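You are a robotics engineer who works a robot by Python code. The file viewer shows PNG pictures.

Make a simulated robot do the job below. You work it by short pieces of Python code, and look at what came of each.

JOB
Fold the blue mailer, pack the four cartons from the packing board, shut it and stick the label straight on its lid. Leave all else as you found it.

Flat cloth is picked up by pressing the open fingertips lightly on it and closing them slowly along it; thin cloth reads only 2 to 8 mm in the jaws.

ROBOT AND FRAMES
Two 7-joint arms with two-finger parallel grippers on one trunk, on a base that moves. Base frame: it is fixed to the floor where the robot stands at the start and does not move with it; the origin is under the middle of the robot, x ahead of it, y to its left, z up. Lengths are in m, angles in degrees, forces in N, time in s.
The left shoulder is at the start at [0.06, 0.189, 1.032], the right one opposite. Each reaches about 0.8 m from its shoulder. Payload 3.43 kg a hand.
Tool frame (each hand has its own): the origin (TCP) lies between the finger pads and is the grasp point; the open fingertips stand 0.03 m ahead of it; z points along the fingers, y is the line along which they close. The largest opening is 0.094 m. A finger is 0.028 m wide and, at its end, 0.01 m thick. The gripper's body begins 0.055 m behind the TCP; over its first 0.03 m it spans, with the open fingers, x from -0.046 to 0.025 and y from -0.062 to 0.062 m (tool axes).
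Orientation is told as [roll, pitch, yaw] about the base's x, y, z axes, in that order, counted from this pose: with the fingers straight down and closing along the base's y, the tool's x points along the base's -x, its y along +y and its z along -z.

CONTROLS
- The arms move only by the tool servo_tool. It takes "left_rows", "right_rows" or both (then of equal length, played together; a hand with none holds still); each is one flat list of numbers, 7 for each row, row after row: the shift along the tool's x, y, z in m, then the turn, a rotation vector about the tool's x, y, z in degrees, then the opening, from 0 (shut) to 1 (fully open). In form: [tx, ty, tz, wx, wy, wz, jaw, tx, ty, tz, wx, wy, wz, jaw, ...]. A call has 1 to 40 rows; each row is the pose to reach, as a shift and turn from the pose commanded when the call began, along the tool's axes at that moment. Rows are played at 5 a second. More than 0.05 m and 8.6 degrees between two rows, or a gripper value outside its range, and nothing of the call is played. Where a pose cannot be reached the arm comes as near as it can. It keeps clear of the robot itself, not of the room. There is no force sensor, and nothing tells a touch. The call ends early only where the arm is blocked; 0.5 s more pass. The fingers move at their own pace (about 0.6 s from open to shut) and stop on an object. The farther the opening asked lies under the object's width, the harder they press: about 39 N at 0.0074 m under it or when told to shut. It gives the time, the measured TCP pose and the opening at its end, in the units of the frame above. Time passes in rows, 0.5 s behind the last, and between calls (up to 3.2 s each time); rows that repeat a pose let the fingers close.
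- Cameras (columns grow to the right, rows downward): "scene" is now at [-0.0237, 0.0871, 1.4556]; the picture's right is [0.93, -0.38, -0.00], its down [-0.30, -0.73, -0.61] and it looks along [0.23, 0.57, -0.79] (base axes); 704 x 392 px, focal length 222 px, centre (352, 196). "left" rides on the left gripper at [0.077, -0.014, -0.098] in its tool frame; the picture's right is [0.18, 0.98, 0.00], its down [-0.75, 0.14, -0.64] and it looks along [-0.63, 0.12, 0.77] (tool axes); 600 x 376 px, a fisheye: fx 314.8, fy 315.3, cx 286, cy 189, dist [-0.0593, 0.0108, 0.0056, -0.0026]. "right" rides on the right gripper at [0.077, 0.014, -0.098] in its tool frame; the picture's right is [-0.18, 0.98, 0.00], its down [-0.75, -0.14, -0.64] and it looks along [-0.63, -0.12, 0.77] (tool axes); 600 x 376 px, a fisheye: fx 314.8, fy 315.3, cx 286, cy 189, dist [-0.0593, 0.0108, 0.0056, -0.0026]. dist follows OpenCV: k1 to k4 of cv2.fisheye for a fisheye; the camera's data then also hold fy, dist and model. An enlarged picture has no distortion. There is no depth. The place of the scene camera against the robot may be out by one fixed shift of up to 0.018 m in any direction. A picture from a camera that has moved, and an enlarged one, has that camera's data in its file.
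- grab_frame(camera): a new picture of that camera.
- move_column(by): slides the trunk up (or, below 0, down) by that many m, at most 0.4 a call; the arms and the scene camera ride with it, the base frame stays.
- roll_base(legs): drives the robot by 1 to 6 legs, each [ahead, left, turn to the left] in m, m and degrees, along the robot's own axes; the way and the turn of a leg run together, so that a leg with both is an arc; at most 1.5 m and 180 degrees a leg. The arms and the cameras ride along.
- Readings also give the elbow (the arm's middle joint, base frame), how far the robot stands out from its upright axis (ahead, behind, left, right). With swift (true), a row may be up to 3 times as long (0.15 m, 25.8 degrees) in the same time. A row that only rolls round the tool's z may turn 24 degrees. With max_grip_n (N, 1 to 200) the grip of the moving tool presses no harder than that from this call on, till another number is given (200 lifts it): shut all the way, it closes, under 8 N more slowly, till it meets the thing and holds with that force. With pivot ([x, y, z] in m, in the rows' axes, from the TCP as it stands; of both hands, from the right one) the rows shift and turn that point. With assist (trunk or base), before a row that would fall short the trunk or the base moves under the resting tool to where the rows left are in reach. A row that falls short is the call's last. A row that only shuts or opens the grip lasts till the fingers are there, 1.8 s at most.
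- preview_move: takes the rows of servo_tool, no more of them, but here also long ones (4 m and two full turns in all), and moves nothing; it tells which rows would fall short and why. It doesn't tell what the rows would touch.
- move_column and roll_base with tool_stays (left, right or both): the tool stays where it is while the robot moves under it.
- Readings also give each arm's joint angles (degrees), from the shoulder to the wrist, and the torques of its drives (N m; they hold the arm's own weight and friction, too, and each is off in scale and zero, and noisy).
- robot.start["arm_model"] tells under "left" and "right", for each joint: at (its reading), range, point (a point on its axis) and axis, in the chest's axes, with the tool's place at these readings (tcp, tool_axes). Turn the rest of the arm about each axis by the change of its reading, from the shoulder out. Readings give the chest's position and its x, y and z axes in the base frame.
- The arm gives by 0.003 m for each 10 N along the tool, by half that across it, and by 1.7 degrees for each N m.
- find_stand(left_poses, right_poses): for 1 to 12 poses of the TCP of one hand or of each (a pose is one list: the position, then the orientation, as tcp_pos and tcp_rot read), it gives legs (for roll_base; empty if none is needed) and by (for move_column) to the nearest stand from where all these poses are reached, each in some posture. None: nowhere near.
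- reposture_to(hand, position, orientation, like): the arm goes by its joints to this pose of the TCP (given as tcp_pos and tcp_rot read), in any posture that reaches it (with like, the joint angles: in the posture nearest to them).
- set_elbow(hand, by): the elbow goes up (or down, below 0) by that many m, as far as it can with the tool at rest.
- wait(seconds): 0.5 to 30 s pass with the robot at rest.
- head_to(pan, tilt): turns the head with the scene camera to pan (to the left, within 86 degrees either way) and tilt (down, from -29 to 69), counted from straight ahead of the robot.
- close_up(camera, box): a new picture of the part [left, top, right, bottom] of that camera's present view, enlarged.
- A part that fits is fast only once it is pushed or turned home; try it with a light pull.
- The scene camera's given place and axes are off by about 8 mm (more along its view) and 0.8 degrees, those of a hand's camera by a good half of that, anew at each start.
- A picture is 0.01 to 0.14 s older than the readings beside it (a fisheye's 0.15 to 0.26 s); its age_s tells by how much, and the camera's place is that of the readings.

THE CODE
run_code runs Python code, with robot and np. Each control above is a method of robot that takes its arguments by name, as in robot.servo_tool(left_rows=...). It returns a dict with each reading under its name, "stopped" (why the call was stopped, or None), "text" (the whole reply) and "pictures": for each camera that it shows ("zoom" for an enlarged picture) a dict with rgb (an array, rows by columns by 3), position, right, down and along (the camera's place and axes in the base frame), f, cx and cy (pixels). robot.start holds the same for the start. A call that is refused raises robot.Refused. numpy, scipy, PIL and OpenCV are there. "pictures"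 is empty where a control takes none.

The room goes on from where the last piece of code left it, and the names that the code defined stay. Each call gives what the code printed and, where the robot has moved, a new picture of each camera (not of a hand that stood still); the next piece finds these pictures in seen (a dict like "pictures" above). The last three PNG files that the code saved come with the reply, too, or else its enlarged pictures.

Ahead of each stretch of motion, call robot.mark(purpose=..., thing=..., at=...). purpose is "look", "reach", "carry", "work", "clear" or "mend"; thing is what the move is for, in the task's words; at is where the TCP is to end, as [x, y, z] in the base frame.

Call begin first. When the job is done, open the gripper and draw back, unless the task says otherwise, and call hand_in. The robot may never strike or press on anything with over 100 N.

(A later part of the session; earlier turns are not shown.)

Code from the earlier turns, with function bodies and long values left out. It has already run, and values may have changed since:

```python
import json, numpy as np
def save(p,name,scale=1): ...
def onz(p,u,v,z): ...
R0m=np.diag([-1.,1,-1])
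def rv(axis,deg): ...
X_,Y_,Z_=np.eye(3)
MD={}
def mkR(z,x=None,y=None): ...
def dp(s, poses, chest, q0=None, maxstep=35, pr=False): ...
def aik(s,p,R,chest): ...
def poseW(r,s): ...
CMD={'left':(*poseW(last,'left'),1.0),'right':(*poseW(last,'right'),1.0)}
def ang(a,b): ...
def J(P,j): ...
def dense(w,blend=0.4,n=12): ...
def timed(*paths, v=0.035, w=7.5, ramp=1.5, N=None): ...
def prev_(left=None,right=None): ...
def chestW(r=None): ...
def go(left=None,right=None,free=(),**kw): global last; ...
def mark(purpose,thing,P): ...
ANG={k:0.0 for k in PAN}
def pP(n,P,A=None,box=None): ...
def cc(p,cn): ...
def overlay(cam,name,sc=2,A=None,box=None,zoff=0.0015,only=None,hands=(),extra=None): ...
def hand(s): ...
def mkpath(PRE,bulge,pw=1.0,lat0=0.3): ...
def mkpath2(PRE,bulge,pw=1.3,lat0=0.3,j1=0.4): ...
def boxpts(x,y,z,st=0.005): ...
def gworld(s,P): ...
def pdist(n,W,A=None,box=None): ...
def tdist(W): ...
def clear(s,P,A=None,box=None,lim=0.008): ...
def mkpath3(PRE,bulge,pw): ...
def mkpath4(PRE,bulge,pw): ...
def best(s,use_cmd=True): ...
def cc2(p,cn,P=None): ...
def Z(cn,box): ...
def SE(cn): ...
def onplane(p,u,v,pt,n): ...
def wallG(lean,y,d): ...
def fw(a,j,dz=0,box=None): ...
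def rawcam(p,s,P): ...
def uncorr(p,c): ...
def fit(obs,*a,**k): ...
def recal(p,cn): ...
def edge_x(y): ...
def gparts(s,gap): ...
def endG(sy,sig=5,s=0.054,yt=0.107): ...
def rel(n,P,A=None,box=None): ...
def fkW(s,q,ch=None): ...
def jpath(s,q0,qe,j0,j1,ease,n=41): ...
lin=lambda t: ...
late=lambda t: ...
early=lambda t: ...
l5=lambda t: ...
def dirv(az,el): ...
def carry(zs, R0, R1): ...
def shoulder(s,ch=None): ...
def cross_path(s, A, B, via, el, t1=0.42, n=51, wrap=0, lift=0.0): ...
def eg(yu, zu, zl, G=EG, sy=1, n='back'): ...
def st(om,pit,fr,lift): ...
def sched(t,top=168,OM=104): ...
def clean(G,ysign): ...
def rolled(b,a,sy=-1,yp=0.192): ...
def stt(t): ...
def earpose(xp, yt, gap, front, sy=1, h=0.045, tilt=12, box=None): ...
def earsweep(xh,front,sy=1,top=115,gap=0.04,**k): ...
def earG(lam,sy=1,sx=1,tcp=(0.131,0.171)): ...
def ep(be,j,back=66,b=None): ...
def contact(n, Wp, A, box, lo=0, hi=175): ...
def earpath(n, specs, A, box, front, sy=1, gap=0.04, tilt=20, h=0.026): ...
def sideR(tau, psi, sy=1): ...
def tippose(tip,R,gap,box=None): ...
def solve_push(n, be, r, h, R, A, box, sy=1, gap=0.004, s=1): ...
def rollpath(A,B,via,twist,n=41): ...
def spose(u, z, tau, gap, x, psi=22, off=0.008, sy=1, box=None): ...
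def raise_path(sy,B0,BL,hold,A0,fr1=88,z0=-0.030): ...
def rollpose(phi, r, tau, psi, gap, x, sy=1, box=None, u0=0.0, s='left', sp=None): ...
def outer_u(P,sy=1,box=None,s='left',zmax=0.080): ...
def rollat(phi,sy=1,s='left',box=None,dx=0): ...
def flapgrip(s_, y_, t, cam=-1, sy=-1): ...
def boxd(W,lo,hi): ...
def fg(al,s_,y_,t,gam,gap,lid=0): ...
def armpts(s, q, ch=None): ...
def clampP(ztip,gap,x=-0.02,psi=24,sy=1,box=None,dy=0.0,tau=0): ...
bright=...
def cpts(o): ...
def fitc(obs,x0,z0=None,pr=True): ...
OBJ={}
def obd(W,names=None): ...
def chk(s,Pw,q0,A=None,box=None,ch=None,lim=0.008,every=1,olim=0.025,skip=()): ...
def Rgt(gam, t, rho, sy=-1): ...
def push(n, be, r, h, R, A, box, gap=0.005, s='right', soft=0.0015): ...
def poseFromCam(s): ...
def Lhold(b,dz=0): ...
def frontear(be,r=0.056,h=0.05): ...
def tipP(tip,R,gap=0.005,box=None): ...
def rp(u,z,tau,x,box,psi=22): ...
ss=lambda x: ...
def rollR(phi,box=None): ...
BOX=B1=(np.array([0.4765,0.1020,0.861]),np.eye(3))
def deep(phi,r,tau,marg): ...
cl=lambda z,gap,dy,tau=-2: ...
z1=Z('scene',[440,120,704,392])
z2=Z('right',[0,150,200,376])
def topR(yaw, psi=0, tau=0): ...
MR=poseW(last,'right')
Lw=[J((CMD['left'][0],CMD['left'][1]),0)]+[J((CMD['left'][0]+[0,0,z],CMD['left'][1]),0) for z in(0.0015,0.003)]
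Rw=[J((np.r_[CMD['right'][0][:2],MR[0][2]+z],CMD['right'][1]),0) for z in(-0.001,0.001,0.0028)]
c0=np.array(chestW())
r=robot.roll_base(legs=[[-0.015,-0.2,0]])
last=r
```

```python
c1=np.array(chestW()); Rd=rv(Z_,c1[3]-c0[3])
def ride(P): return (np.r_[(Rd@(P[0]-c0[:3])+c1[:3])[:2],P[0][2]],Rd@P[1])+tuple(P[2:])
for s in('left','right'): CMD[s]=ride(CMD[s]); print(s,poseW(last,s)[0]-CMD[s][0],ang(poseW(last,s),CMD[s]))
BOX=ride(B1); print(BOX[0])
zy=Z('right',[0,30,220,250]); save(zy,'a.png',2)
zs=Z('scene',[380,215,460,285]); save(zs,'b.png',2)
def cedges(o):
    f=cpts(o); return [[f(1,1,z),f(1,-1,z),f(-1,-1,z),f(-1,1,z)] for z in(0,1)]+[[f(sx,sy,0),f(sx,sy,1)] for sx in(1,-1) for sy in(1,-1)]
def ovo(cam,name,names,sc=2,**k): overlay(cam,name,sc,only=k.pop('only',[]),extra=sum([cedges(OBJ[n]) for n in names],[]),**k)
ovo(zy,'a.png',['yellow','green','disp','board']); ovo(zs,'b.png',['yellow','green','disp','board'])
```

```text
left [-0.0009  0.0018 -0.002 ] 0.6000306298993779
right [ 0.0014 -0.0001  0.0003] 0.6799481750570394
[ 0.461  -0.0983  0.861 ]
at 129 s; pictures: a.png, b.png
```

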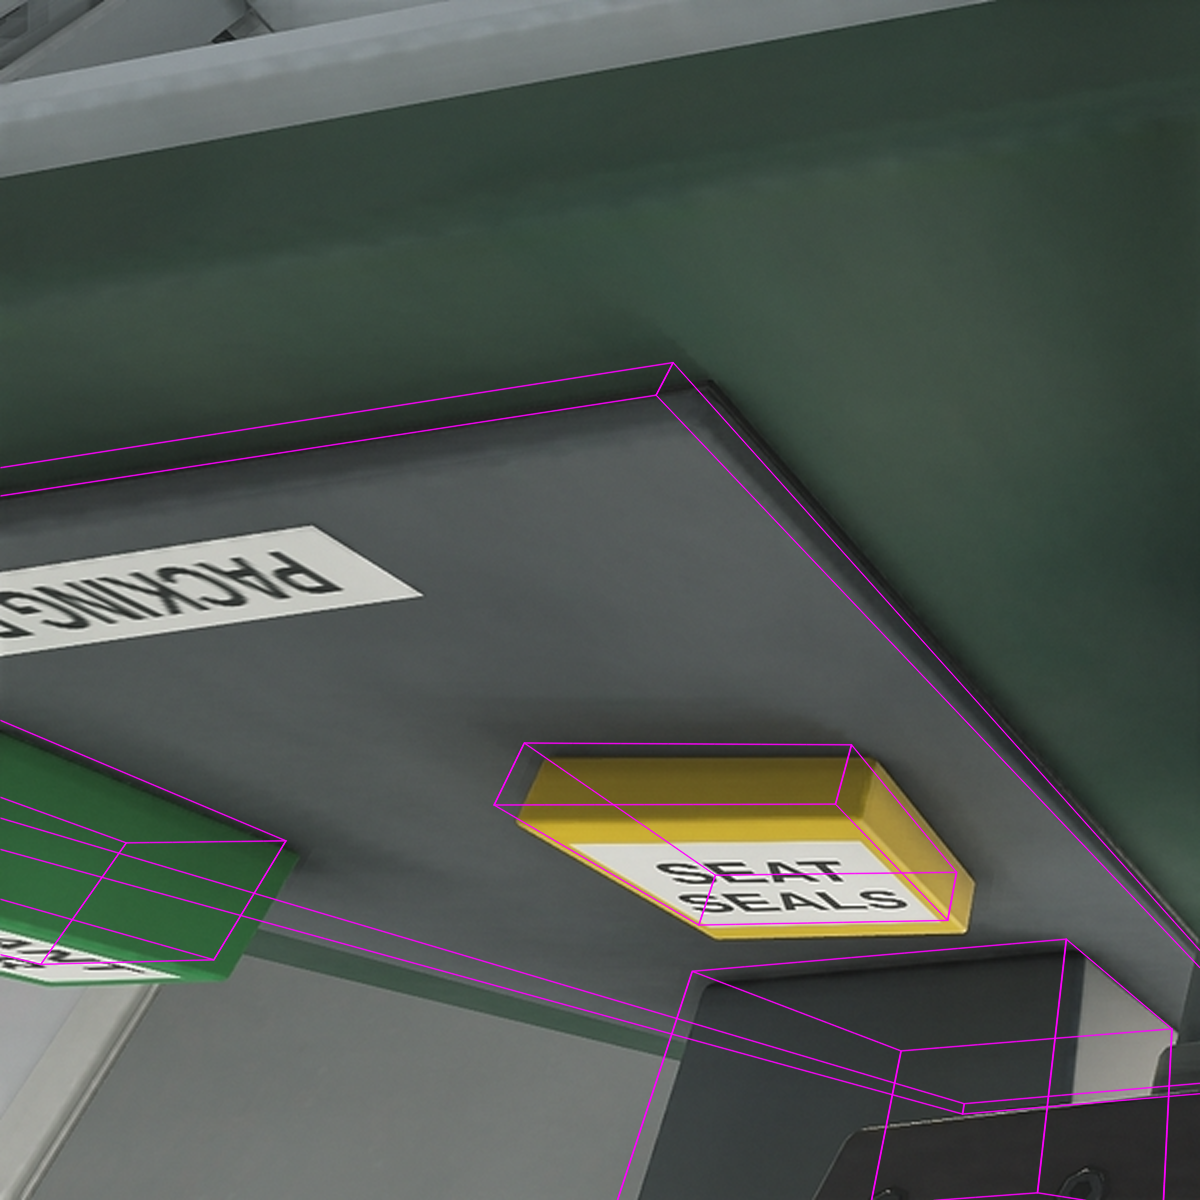

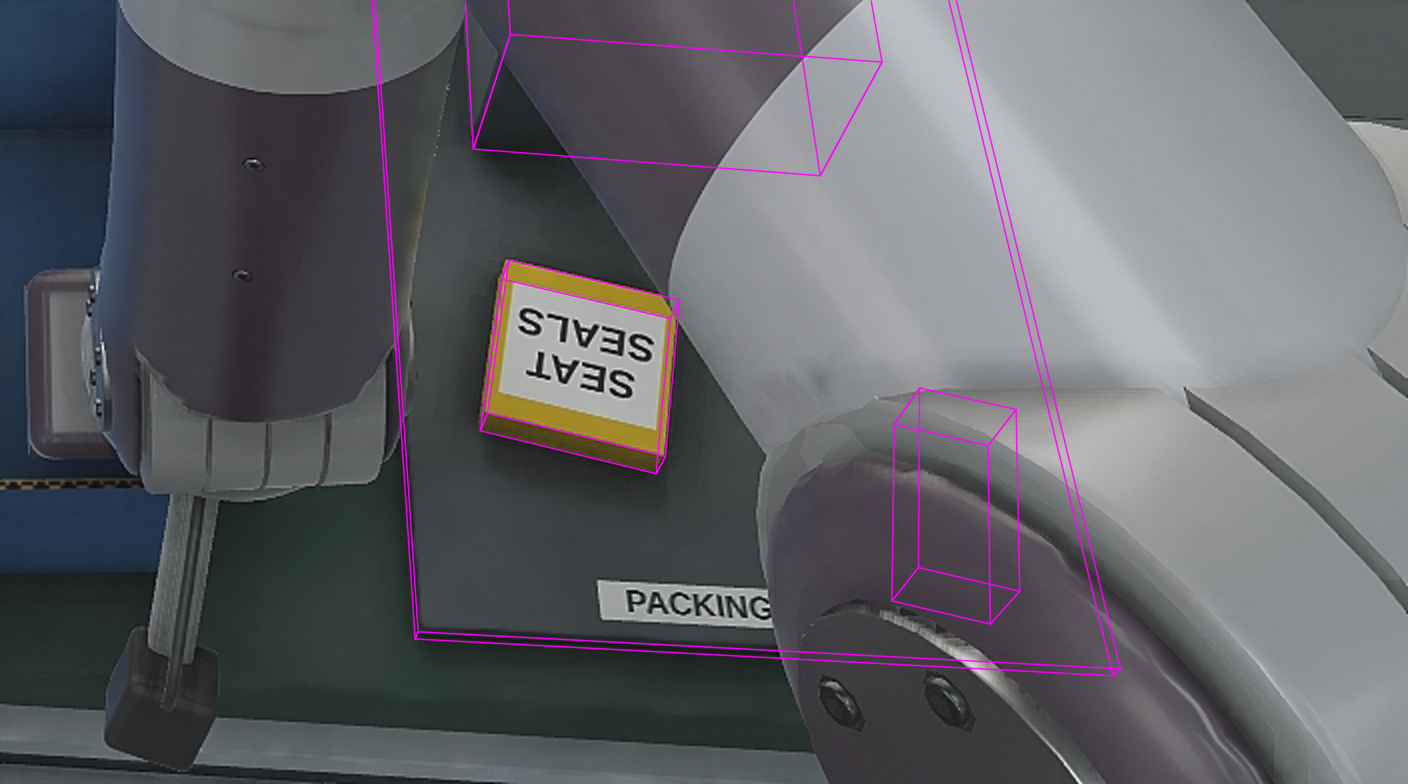

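```python
def dustgrip(sy,de,be,th,box,s_=0.108,r=0.040,back=88,gap=0.0,pull=0.0):
    # pinch on a dust flap; fingers toward the lid hinge, leaning outward by de; camera outward
    d=np.radians(de); z=np.array([-np.cos(d),-sy*np.sin(d),0]); x=np.array([-np.sin(d),sy*np.cos(d),0]); n='dustL' if sy>0 else 'dustR'
    g=(np.array([0.159+s_,sy*(0.1118+r),0])-pull*z,mkR(z,x=x))
    return J(pP(n,g,dict(ANG,back=back,lid=th,**{n:be}),box),gap/0.094)
for bx in(0.46,0.50,0.54):
  b=(np.array([bx,BOX[0][1],0.861]),BOX[1])
  for cz in(1.19,1.27,1.35):
    for de in(15,30,45):
        o=[]
        for s,sy in(('left',1),('right',-1)):
            Ps=[dustgrip(sy,de,be,0,b) for be in np.linspace(0,94,10)]+[dustgrip(sy,de,94,th,b) for th in np.linspace(6,54,9)]
            n,path=dp(s,Ps,(c1[0],c1[1],cz,c1[3]),None,30)
            o.append('%s %2d %s'%(s[0],n,(path[0][4:].round().tolist(),path[-1][4:].round().tolist()) if n else ''))
        print(bx,cz,de,*o)
```

```text
0.46 1.19 15 l 12 ([18.0, 52.0, -112.0], [-23.0, 8.0, 30.0]) r 17 ([20.0, 50.0, -97.0], [-128.0, 47.0, 172.0])
0.46 1.19 30 l 12 ([-148.0, -63.0, 56.0], [-161.0, 19.0, 170.0]) r  8 ([-142.0, -55.0, 65.0], [-144.0, 0.0, 146.0])
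0.46 1.19 45 l 18 ([-136.0, -70.0, 44.0], [19.0, -112.0, 10.0]) r 19 ([-125.0, -59.0, 45.0], [61.0, -107.0, 21.0])
0.46 1.27 15 l 19 ([20.0, 46.0, -115.0], [10.0, -91.0, 8.0]) r 15 ([21.0, 46.0, -99.0], [-127.0, 32.0, 164.0])
0.46 1.27 30 l 19 ([-143.0, -51.0, 46.0], [16.0, -109.0, 11.0]) r 19 ([41.0, 50.0, -119.0], [55.0, -90.0, 15.0])
0.46 1.27 45 l 18 ([-134.0, -65.0, 37.0], [19.0, -114.0, 10.0]) r 19 ([-121.0, -55.0, 38.0], [61.0, -107.0, 21.0])
0.46 1.35 15 l 19 ([22.0, 41.0, -118.0], [11.0, -100.0, 10.0]) r 12 ([21.0, 46.0, -99.0], [-72.0, 13.0, 101.0])
0.46 1.35 30 l 19 ([-138.0, -45.0, 39.0], [16.0, -107.0, 10.0]) r 19 ([-126.0, -38.0, 41.0], [55.0, -97.0, 24.0])
0.46 1.35 45 l 19 ([-133.0, -62.0, 34.0], [19.0, -112.0, 8.0]) r 19 ([-117.0, -52.0, 31.0], [61.0, -107.0, 21.0])
0.5 1.19 15 l  7 ([-163.0, -58.0, 71.0], [-164.0, -28.0, 135.0]) r 18 ([19.0, 54.0, -96.0], [-133.0, 51.0, 172.0])
0.5 1.19 30 l 10 ([-149.0, -66.0, 59.0], [-86.0, 4.0, 94.0]) r  7 ([-143.0, -56.0, 67.0], [-121.0, -9.0, 108.0])
0.5 1.19 45 l 19 ([-137.0, -75.0, 50.0], [15.0, -112.0, 7.0]) r 19 ([-129.0, -64.0, 53.0], [51.0, -107.0, 16.0])
0.5 1.27 15 l 19 ([19.0, 50.0, -112.0], [8.0, -89.0, 7.0]) r 16 ([21.0, 46.0, -99.0], [-133.0, 37.0, 168.0])
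0.5 1.27 30 l 19 ([-146.0, -58.0, 53.0], [12.0, -107.0, 9.0]) r 19 ([41.0, 50.0, -119.0], [46.0, -87.0, 9.0])
0.5 1.27 45 l 19 ([-135.0, -70.0, 44.0], [15.0, -112.0, 7.0]) r 19 ([-125.0, -59.0, 46.0], [51.0, -107.0, 16.0])
0.5 1.35 15 l 19 ([20.0, 48.0, -113.0], [8.0, -85.0, 6.0]) r 13 ([23.0, 43.0, -101.0], [-97.0, 14.0, 124.0])
0.5 1.35 30 l 19 ([-143.0, -53.0, 49.0], [12.0, -107.0, 9.0]) r 19 ([42.0, 49.0, -121.0], [46.0, -86.0, 8.0])
0.5 1.35 45 l 19 ([-134.0, -67.0, 41.0], [14.0, -109.0, 6.0]) r 19 ([-122.0, -56.0, 40.0], [51.0, -107.0, 16.0])
0.54 1.19 15 l  6 ([-164.0, -65.0, 74.0], [-164.0, -38.0, 125.0]) r  4 ([-163.0, -62.0, 87.0], [-163.0, -46.0, 118.0])
0.54 1.19 30 l  9 ([-150.0, -72.0, 64.0], [-152.0, -7.0, 146.0]) r  7 ([-146.0, -63.0, 72.0], [-142.0, -14.0, 128.0])
0.54 1.19 45 l 10 ([-138.0, -83.0, 59.0], [-78.0, 6.0, 84.0]) r 14 ([-133.0, -75.0, 68.0], [-134.0, 49.0, 163.0])
0.54 1.27 15 l  7 ([-163.0, -57.0, 72.0], [-161.0, -24.0, 133.0]) r 17 ([19.0, 52.0, -97.0], [-138.0, 42.0, 170.0])
0.54 1.27 30 l 13 ([-149.0, -67.0, 61.0], [-164.0, 20.0, 172.0]) r 19 ([38.0, 55.0, -114.0], [40.0, -83.0, 4.0])
0.54 1.27 45 l 19 ([-137.0, -75.0, 51.0], [12.0, -107.0, 5.0]) r 19 ([-128.0, -63.0, 53.0], [44.0, -107.0, 13.0])
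0.54 1.35 15 l 19 ([19.0, 52.0, -111.0], [7.0, -83.0, 5.0]) r 16 ([20.0, 48.0, -99.0], [-138.0, 36.0, 169.0])
0.54 1.35 30 l 19 ([-146.0, -59.0, 55.0], [10.0, -106.0, 7.0]) r 19 ([39.0, 53.0, -116.0], [40.0, -82.0, 3.0])
0.54 1.35 45 l 19 ([-136.0, -73.0, 50.0], [12.0, -107.0, 5.0]) r 19 ([-127.0, -61.0, 50.0], [43.0, -106.0, 11.0])
at 129 s; pictures: none, as the robot has not moved
```

```python
BP=(np.array([0.50,BOX[0][1],0.861]),BOX[1])
def marg(s,P,ch,fam=None):
    Q=aik(s,P[0],P[1],ch)
    if fam is not None and len(Q): Q=Q[np.sign(Q[:,5])==fam]
    if not len(Q): return None
    m=np.minimum(Q-MD[s]['lo'],MD[s]['hi']-Q).min(1); i=m.argmax(); return int(m[i]),Q[i,4:].round().astype(int).tolist()
def gp(x,y,ztip,yaw,psi,gap,tau=0):
    R=rv(Z_,yaw)@rv(X_,tau)@rv(Y_,-psi)@R0m; return (np.array([x,y,ztip])-0.03*R[:,2],R,gap/0.094)
for cz in(1.19,1.235,1.275):
    ch=(c1[0],c1[1],cz,c1[3]); print(cz)
    for psi in(10,15,20):
        print('  psi',psi,[marg('right',gp(*OBJ[k][:2],z,OBJ[k][2],psi,0.05),ch) for k,z in(('red',0.878),('red',0.98),('black',0.871),('black',0.97))],marg('right',gp(0.659,-0.402,0.935,-5,psi,0.09),ch),marg('right',gp(0.53,-0.06,0.875,0,psi,0.05),ch))
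    print('  near',[marg('right',gp(*OBJ[k][:2],z,OBJ[k][2],0,0.05),ch) for k,z in(('yellow',0.868),('green',0.87))],marg('right',gp(0.47,-0.06,0.87,0,0,0.05),ch))
    for de in(35,40):
        o=[]
        for s,sy in(('left',1),('right',-1)):
            Ps=[dustgrip(sy,de,be,0,BP) for be in np.linspace(0,94,10)]+[dustgrip(sy,de,94,th,BP) for th in np.linspace(6,48,8)]
            n,path=dp(s,Ps,ch,None,30); o.append('%s %2d %s'%(s[0],n,[path[i][4:].round().tolist() for i in(0,min(n-1,5),min(n-1,9),-1)]))
        print('  de',de,*o)
```

```text
1.19
  psi 10 [(2, [4, 52, -19]), None, None, None] (18, [0, 36, -1]) (28, [-14, 27, 49])
  psi 15 [(15, [7, 40, -22]), (5, [6, 50, -21]), (5, [10, 49, -35]), (0, [9, 55, -33])] (27, [1, 27, -2]) (34, [-28, 20, 64])
  psi 20 [(23, [12, 31, -27]), (15, [10, 39, -25]), (15, [16, 38, -42]), (9, [14, 45, -38])] (36, [1, 18, -2]) (37, [-46, 18, 84])
  near [(43, [0, 12, 15]), (40, [0, 8, -7])] (25, [0, 30, 39])
  de 35 l 12 [[-145.0, -73.0, 58.0], [-123.0, -31.0, 81.0], [-119.0, 6.0, 126.0], [-161.0, 20.0, 169.0]] r 15 [[-140.0, -64.0, 67.0], [-121.0, -20.0, 97.0], [-88.0, 16.0, 113.0], [-131.0, 50.0, 167.0]]
  de 40 l 10 [[-142.0, -76.0, 56.0], [-114.0, -34.0, 73.0], [-86.0, 6.0, 94.0], [-86.0, 6.0, 94.0]] r 15 [[-135.0, -65.0, 63.0], [-102.0, -21.0, 77.0], [-84.0, 18.0, 108.0], [-131.0, 55.0, 168.0]]
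1.235
  psi 10 [(0, [4, 54, -19]), None, None, None] (22, [0, 32, -1]) (32, [-16, 23, 52])
  psi 15 [(15, [7, 40, -22]), (11, [7, 44, -22]), (1, [9, 53, -34]), (1, [9, 53, -34])] (31, [1, 23, -2]) (36, [-31, 19, 67])
  psi 20 [(25, [13, 30, -28]), (19, [11, 35, -26]), (17, [16, 38, -42]), (13, [15, 42, -40])] (40, [2, 14, -3]) (40, [123, -15, -85])
  near [(47, [0, 8, 15]), (47, [0, 4, -7])] (27, [0, 28, 39])
  de 35 l 18 [[-143.0, -65.0, 52.0], [-90.0, -26.0, 45.0], [17.0, -17.0, -9.0], [12.0, -106.0, 8.0]] r 18 [[44.0, 55.0, -122.0], [64.0, 19.0, -88.0], [78.0, -16.0, -52.0], [46.0, -85.0, 7.0]]
  de 40 l 18 [[-140.0, -68.0, 49.0], [-85.0, -30.0, 39.0], [14.0, -24.0, -6.0], [13.0, -107.0, 8.0]] r 18 [[-131.0, -57.0, 53.0], [-54.0, -25.0, 26.0], [51.0, -24.0, -23.0], [48.0, -101.0, 19.0]]
1.275
  psi 10 [None, (0, [4, 54, -19]), None, None] (24, [0, 30, -1]) (33, [-17, 21, 53])
  psi 15 [(15, [7, 40, -22]), (13, [7, 42, -22]), None, (5, [10, 49, -35])] (33, [1, 21, -2]) (38, [-34, 17, 71])
  psi 20 [(25, [13, 28, -29]), (23, [12, 31, -27]), (15, [16, 40, -41]), (15, [16, 40, -41])] (42, [2, 12, -3]) (43, [117, -14, -78])
  near [(50, [0, 4, 15]), (51, [0, 0, -7])] (29, [0, 26, 39])
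  de 35 l 18 [[-142.0, -61.0, 49.0], [-82.0, -26.0, 36.0], [14.0, -21.0, -5.0], [12.0, -106.0, 8.0]] r 18 [[44.0, 55.0, -122.0], [64.0, 19.0, -88.0], [71.0, -17.0, -45.0], [46.0, -85.0, 7.0]]
  de 40 l 18 [[-139.0, -65.0, 47.0], [-75.0, -31.0, 27.0], [12.0, -28.0, -4.0], [13.0, -107.0, 8.0]] r 18 [[-128.0, -55.0, 49.0], [-45.0, -29.0, 16.0], [42.0, -28.0, -13.0], [48.0, -102.0, 21.0]]
at 129 s; pictures: none, as the robot has not moved
```

```python
dx=np.array([0.039,0,0]); L0=CMD['left']; R0_=CMD['right']
def mv(P,d,j=None): return (P[0]+np.asarray(d,float),P[1],P[2] if j is None else j)
sl=[0.12,0.4,0.72,0.93,1,1]; zz=[0,0,-0.0005,-0.0015,-0.003,-0.0035]
Lw=[mv(L0,dx*k+[0,0,z],0) for k,z in zip(sl,zz)]; Rw=[mv(R0_,dx*k+[0,0,z],0) for k,z in zip(sl,zz)]
Lw+=[mv(Lw[-1],[0,0,0],0.033/0.094)]*2; Rw+=[mv(Rw[-1],[0,0,0],0.033/0.094)]*2
BOX=BP; ANG.update(back=87,front=86.5,lid=0)
La=Lw[-1]; Ra=Rw[-1]
red=OBJ['red']; HR=gp(red[0]-0.012,red[1]-0.002,0.962,red[2],18,0.078)
wR=[Ra,mv(Ra,[-0.004,0,0.095]),J((np.array([0.485,-0.33,1.02]),gp(0,0,0,0,21,0)[1]),0.5),J((np.array([0.56,-0.385,1.025]),gp(0,0,0,4,19,0)[1]),0.7),HR]
Lend=J((La[0]+[-0.01,0.085,0.105],sideR(12,24,1)),0.35)
wL=[La,mv(La,[-0.004,0,0.095]),Lend,Lend,Lend]
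bl=[0,0.22,0.5,0.5,0]
R2,L2=timed(dense(wR,bl,8),dense(wL,bl,8),v=0.036,w=6)
Rw+=R2; Lw+=L2
qR=np.array(last['right_joint angles']); qL=np.array(last['left_joint angles'])
path=chk('right',Rw[7:],qR,ANG,BP,lim=0.012); _=chk('left',Lw[7:14],qL,ANG,BP,lim=0.012)
r=prev_(left=Lw,right=Rw)
```

```text
reach 15 of 15
0 [ 0.467 -0.217  0.9  ] 0.35 [-27, 37, 27, 114, 31, -22, -5] f+/table:6.0 f+/bottom:3.5 f+/inR:11.4 f-/table:6.8 f-/outR:10.8 f-/spR:10.8 body/front:3.5 body/feR:1.9 body/outR:0.1 body/spR:0.8 body/inR:1.7 
1 [ 0.466 -0.217  0.911] 0.35 [-27, 33, 30, 113, 34, -21, -8] f+/inR:11.4 f-/outR:11.0 f-/spR:11.0 body/front:10.5 body/outR:10.7 body/spR:10.6 body/inR:10.8 
2 [ 0.465 -0.217  0.947] 0.35 [-27, 28, 25, 118, 42, -17, -16] f+/spR:11.9 f+/inR:11.4 f-/outR:11.7 f-/spR:11.7 
3 [ 0.464 -0.218  0.982] 0.35 [-27, 27, 16, 125, 52, -15, -26]  
4 [ 0.468 -0.245  1.001] 0.39 [-21, 27, 8, 131, 50, -12, -30]  
5 [ 0.475 -0.279  1.008] 0.43 [-14, 23, 11, 129, 45, -8, -32]  
6 [ 0.486 -0.312  1.015] 0.48 [-7, 25, 6, 131, 38, -4, -32]  
7 [ 0.505 -0.341  1.02 ] 0.55 [-1, 25, 7, 126, 4, 1, -4]  
8 [ 0.531 -0.363  1.023] 0.62 [3, 22, 17, 112, 13, 9, -19]  
9 [ 0.562 -0.38   1.021] 0.68 [5, 28, 14, 106, 14, 13, -23]  
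10 [ 0.595 -0.392  1.016] 0.73 [7, 35, 10, 99, 13, 18, -24]  
11 [ 0.628 -0.401  1.009] 0.76 [7, 45, 2, 93, 12, 22, -25]  
12 [ 0.662 -0.409  1.001] 0.79 [8, 47, 9, 78, 10, 29, -25]  
13 [ 0.695 -0.417  0.993] 0.82 [8, 57, 4, 68, 10, 35, -25]  
14 [ 0.706 -0.419  0.991] 0.83 [9, 62, -2, 66, 9, 37, -25]  
reach 7 of 7
0 [0.469 0.021 0.9  ] 0.35 [-2, 27, 41, 112, 4, -24, -2] f+/table:7.5 f+/outL:10.3 f+/spL:10.3 f-/table:6.9 f-/bottom:4.4 body/front:4.6 body/feL:3.0 body/outL:0.2 body/spL:0.3 body/inL:1.0 
1 [0.469 0.021 0.912] 0.35 [-2, 28, 36, 116, 4, -24, -2] f+/outL:10.5 f+/spL:10.5 body/front:11.9 body/outL:11.6 body/spL:11.5 body/inL:11.5 
2 [0.467 0.021 0.947] 0.35 [-2, 24, 30, 122, 5, -20, -3] f+/outL:11.0 f+/spL:11.0 
3 [0.466 0.021 0.982] 0.35 [-2, 22, 20, 130, 6, -16, -4]  
4 [0.464 0.042 0.998] 0.35 [4, 22, 15, 133, -16, -14, 13]  
5 [0.462 0.067 1.001] 0.35 [12, 25, 9, 136, -41, -16, 31]  
6 [0.461 0.089 1.003] 0.35 [19, 22, 14, 132, -63, -18, 48]  
preview: every row is in reach
at 129 s; pictures: scene
```

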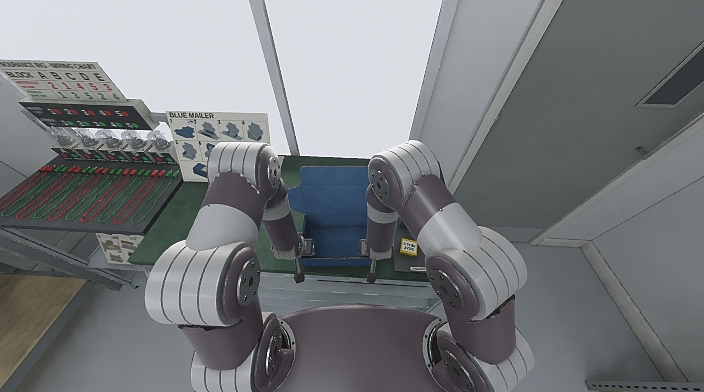

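```python
mark('carry','blue mailer, set down beside the packing board',Rw[7])
go(left=Lw[:8],right=Rw[:8])
zr=Z('right',[170,130,390,290]); save(zr,'a.png',1)
zl=Z('left',[210,110,430,280]); save(zl,'b.png',1)
zs=Z('scene',[285,195,385,275]); overlay(zs,'c.png',2,only=['front'])
```

```text
t 131.2 rows 8 chest [ 0.0598 -0.1589  1.1905 -0.5   ]
left at [0.4691 0.0218 0.9012] err mm [-0.3  1.2  0.8] deg [-0.5  0.6  0.4] gap 0.033 q [-1.7, 25.3, 43.3, 110.3, 2.7, -22.3, -0.9] tq [0.15, -10.28, -7.03, -1.35, -0.04, -0.54, -0.03]
right at [ 0.4671 -0.2181  0.8993] err mm [ 0.3 -0.9 -0.3] deg [0.4 0.9 0.8] gap 0.0323 q [-26.4, 37.6, 25.3, 115.0, 29.9, -21.5, -4.2] tq [-0.72, -10.47, -4.18, -0.49, -0.09, -0.31, 0.02]
at 131 s; pictures: scene, right, left, a.png, b.png, c.png
```

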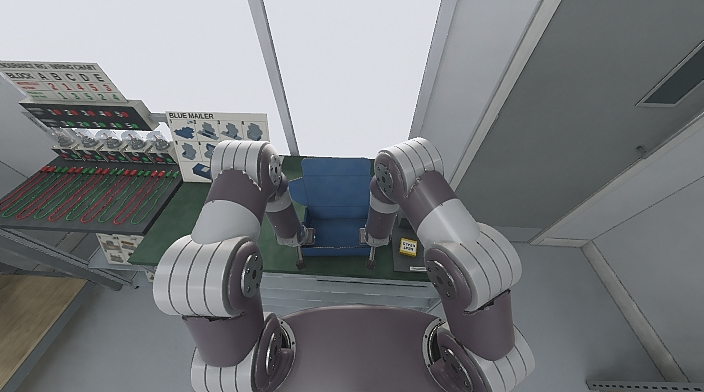

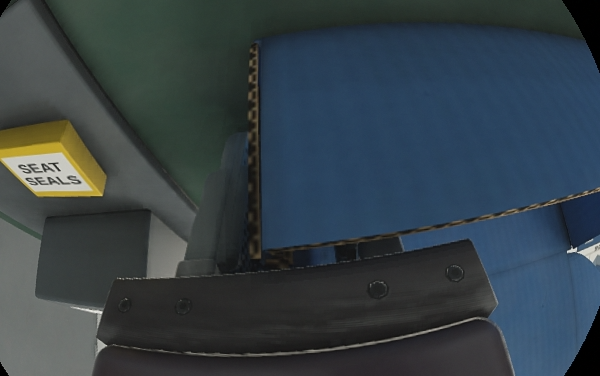

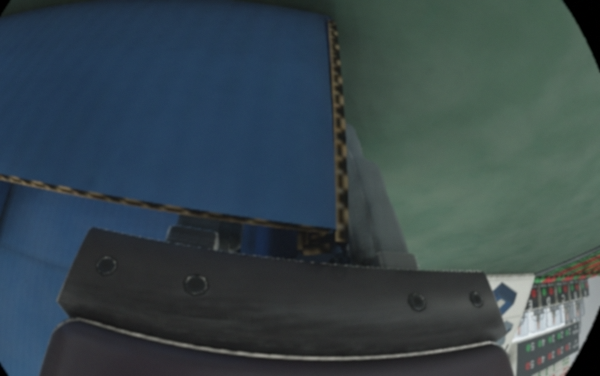

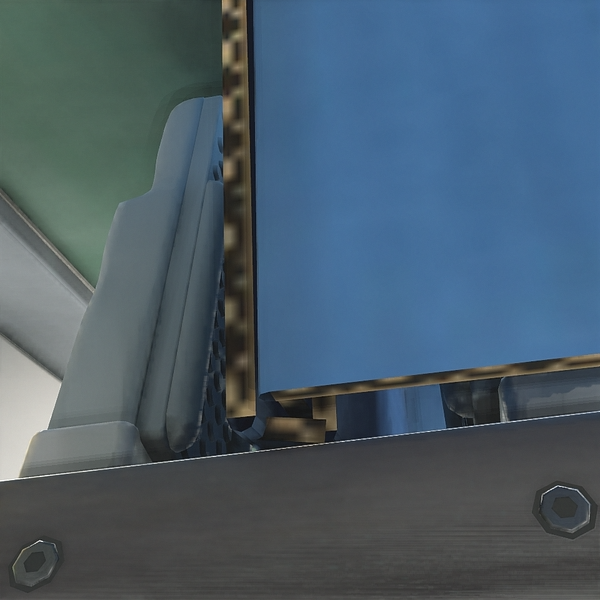

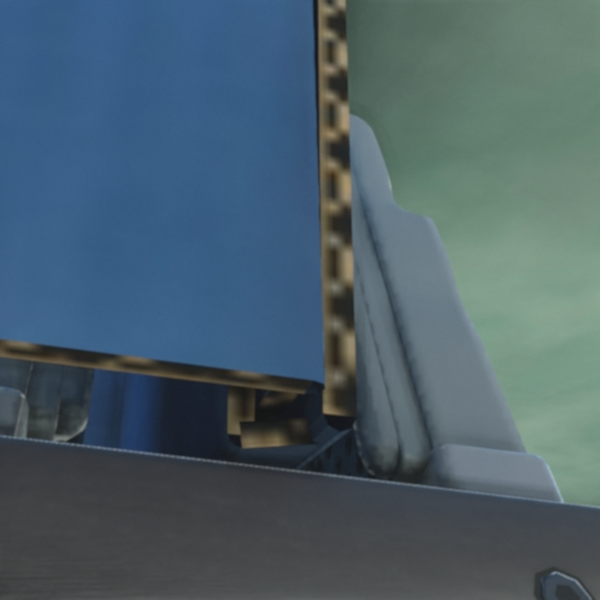

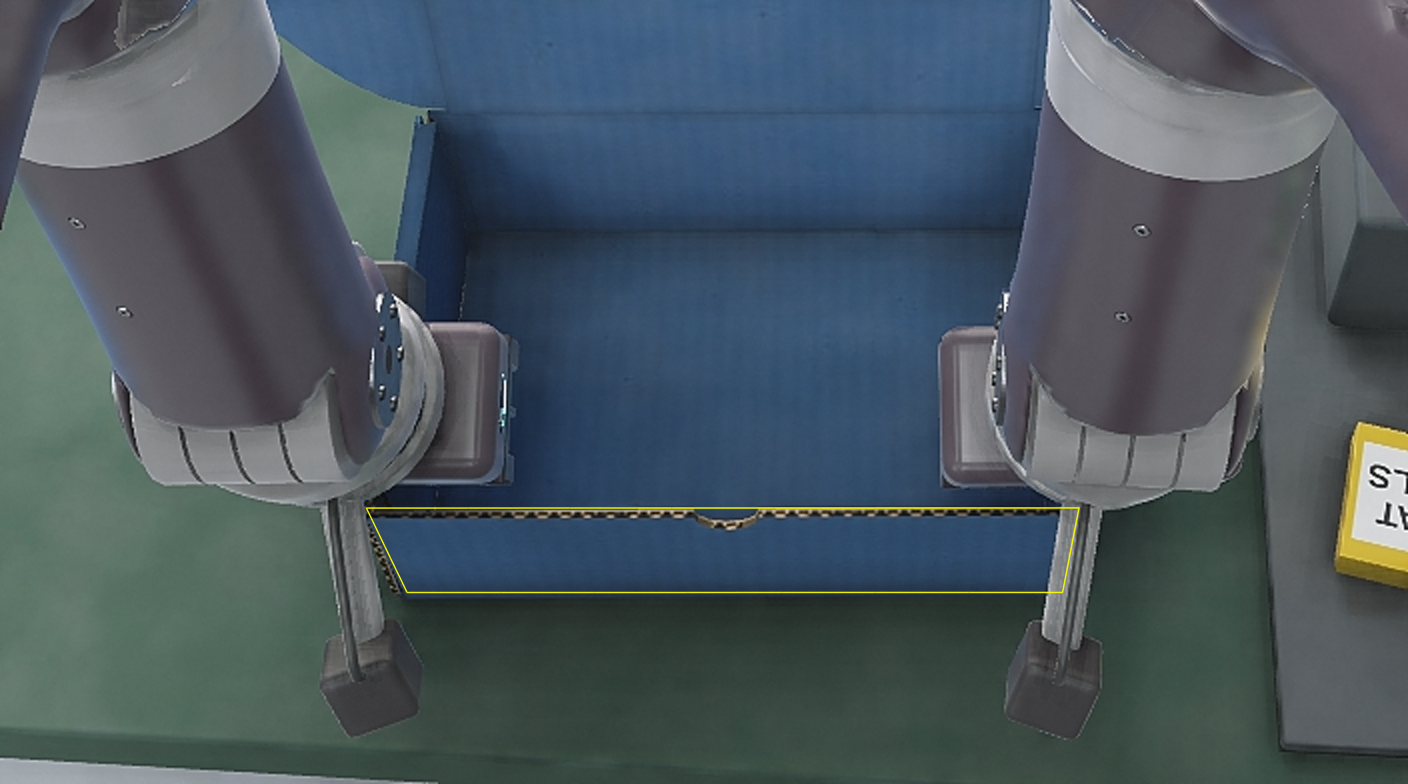

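```python
mark('reach','red thermostat carton',gp(red[0],red[1],0.878,red[2],18,0.078))
go(left=Lw[8:],right=Rw[8:])
zr=Z('right',[130,0,470,260]); ovo(zr,'a.png',['red','black','label'],hands=[hand('right')])
zs=Z('scene',[285,180,405,275]); overlay(zs,'b.png',2,only=['front','back','lid','spL','spR'])
zl=Z('left',[0,0,330,260]); save(zl,'c.png',2)
```

```text
t 134.6 rows 14 chest [ 0.0614 -0.159   1.1905 -0.5   ]
left at [0.4597 0.1053 1.0041] err mm [ 0.2 -0.3 -1.3] deg [-0.3  0.2  0.2] gap 0.033 q [24.9, 27.2, 6.0, 134.5, -75.0, -20.9, 55.4] tq [0.05, -9.6, -6.27, -2.64, 0.02, -0.49, -0.07]
right at [ 0.7103 -0.4176  0.9888] err mm [ 4.1  1.6 -1.7] deg [0.2 0.4 0.7] gap 0.0777 q [8.5, 69.1, -16.0, 72.4, 9.5, 38.1, -25.3] tq [-0.35, -16.5, -6.73, -3.51, 0.07, -0.43, 0.01]
at 135 s; pictures: scene, right, left, a.png, b.png, c.png
```

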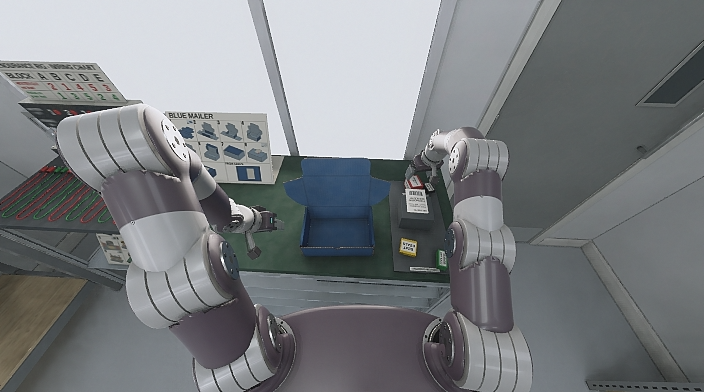

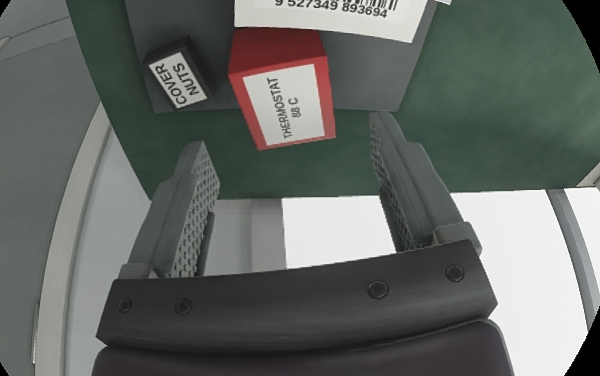

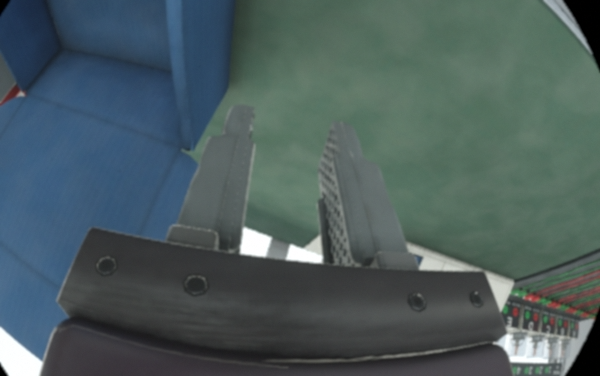

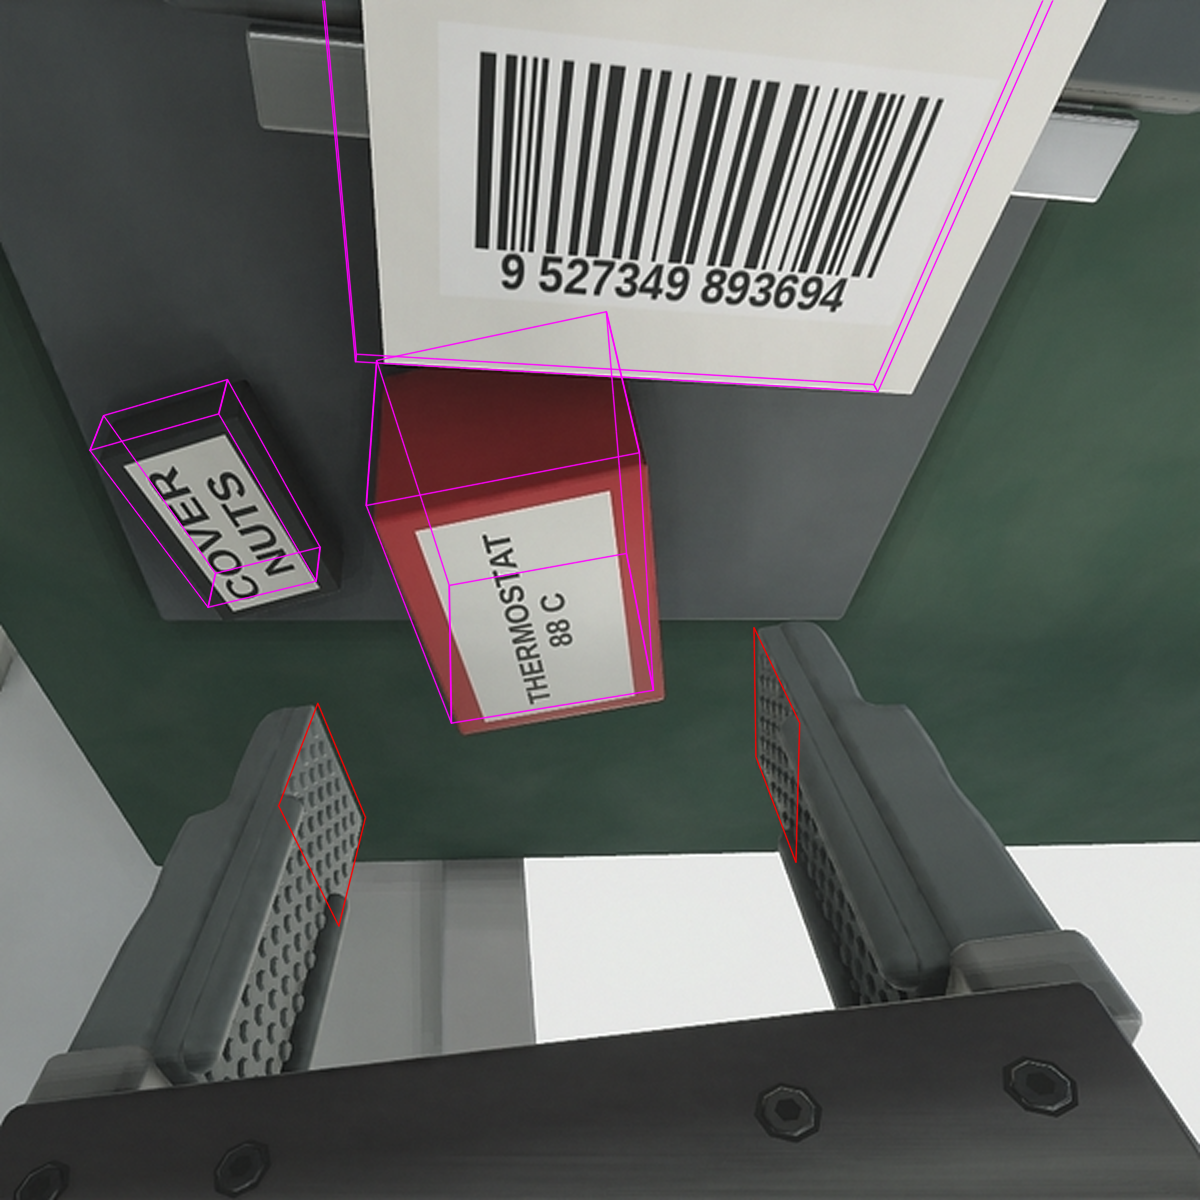

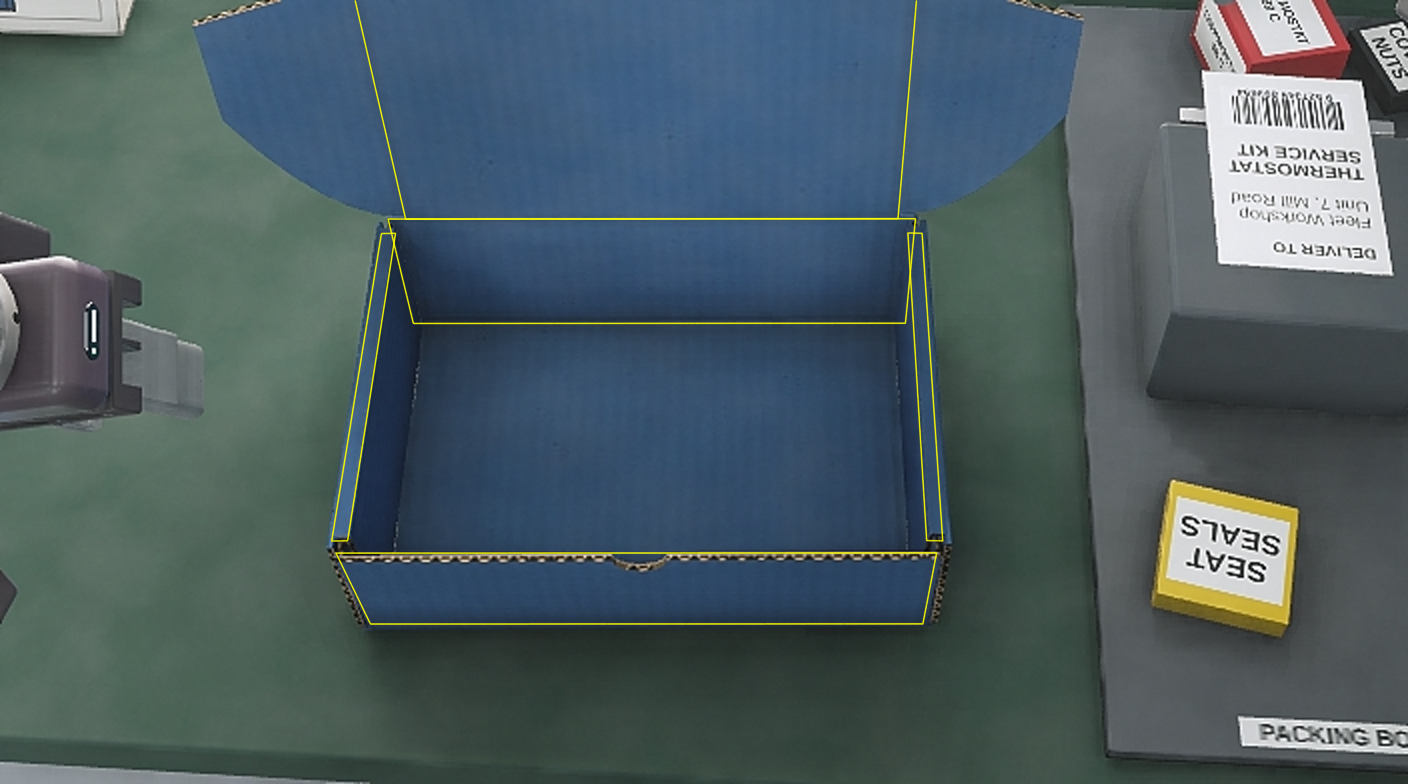

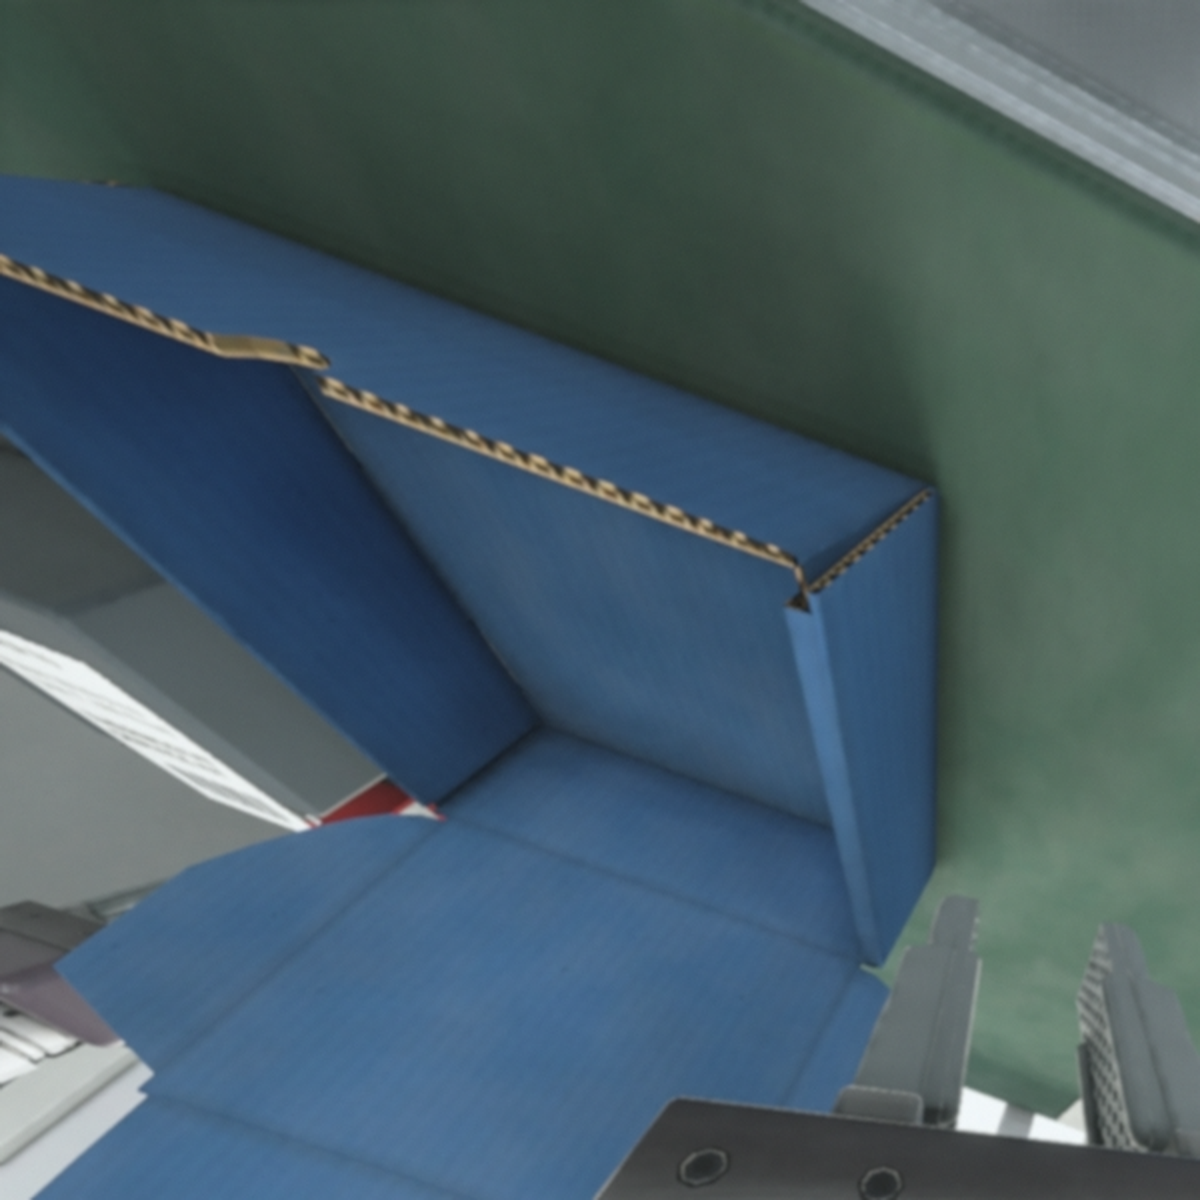

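```python
zR1=zr
zR2=Z('right',[135,25,225,120]); save(bright(zR2,120),'a.png',2)
zS3=Z('scene',[395,170,445,220]); save(zS3,'b.png',2)
zL3=Z('left',[0,90,50,150]); save(zL3,'c.png',2)
```

```text
at 135 s; pictures: a.png, b.png, c.png
```

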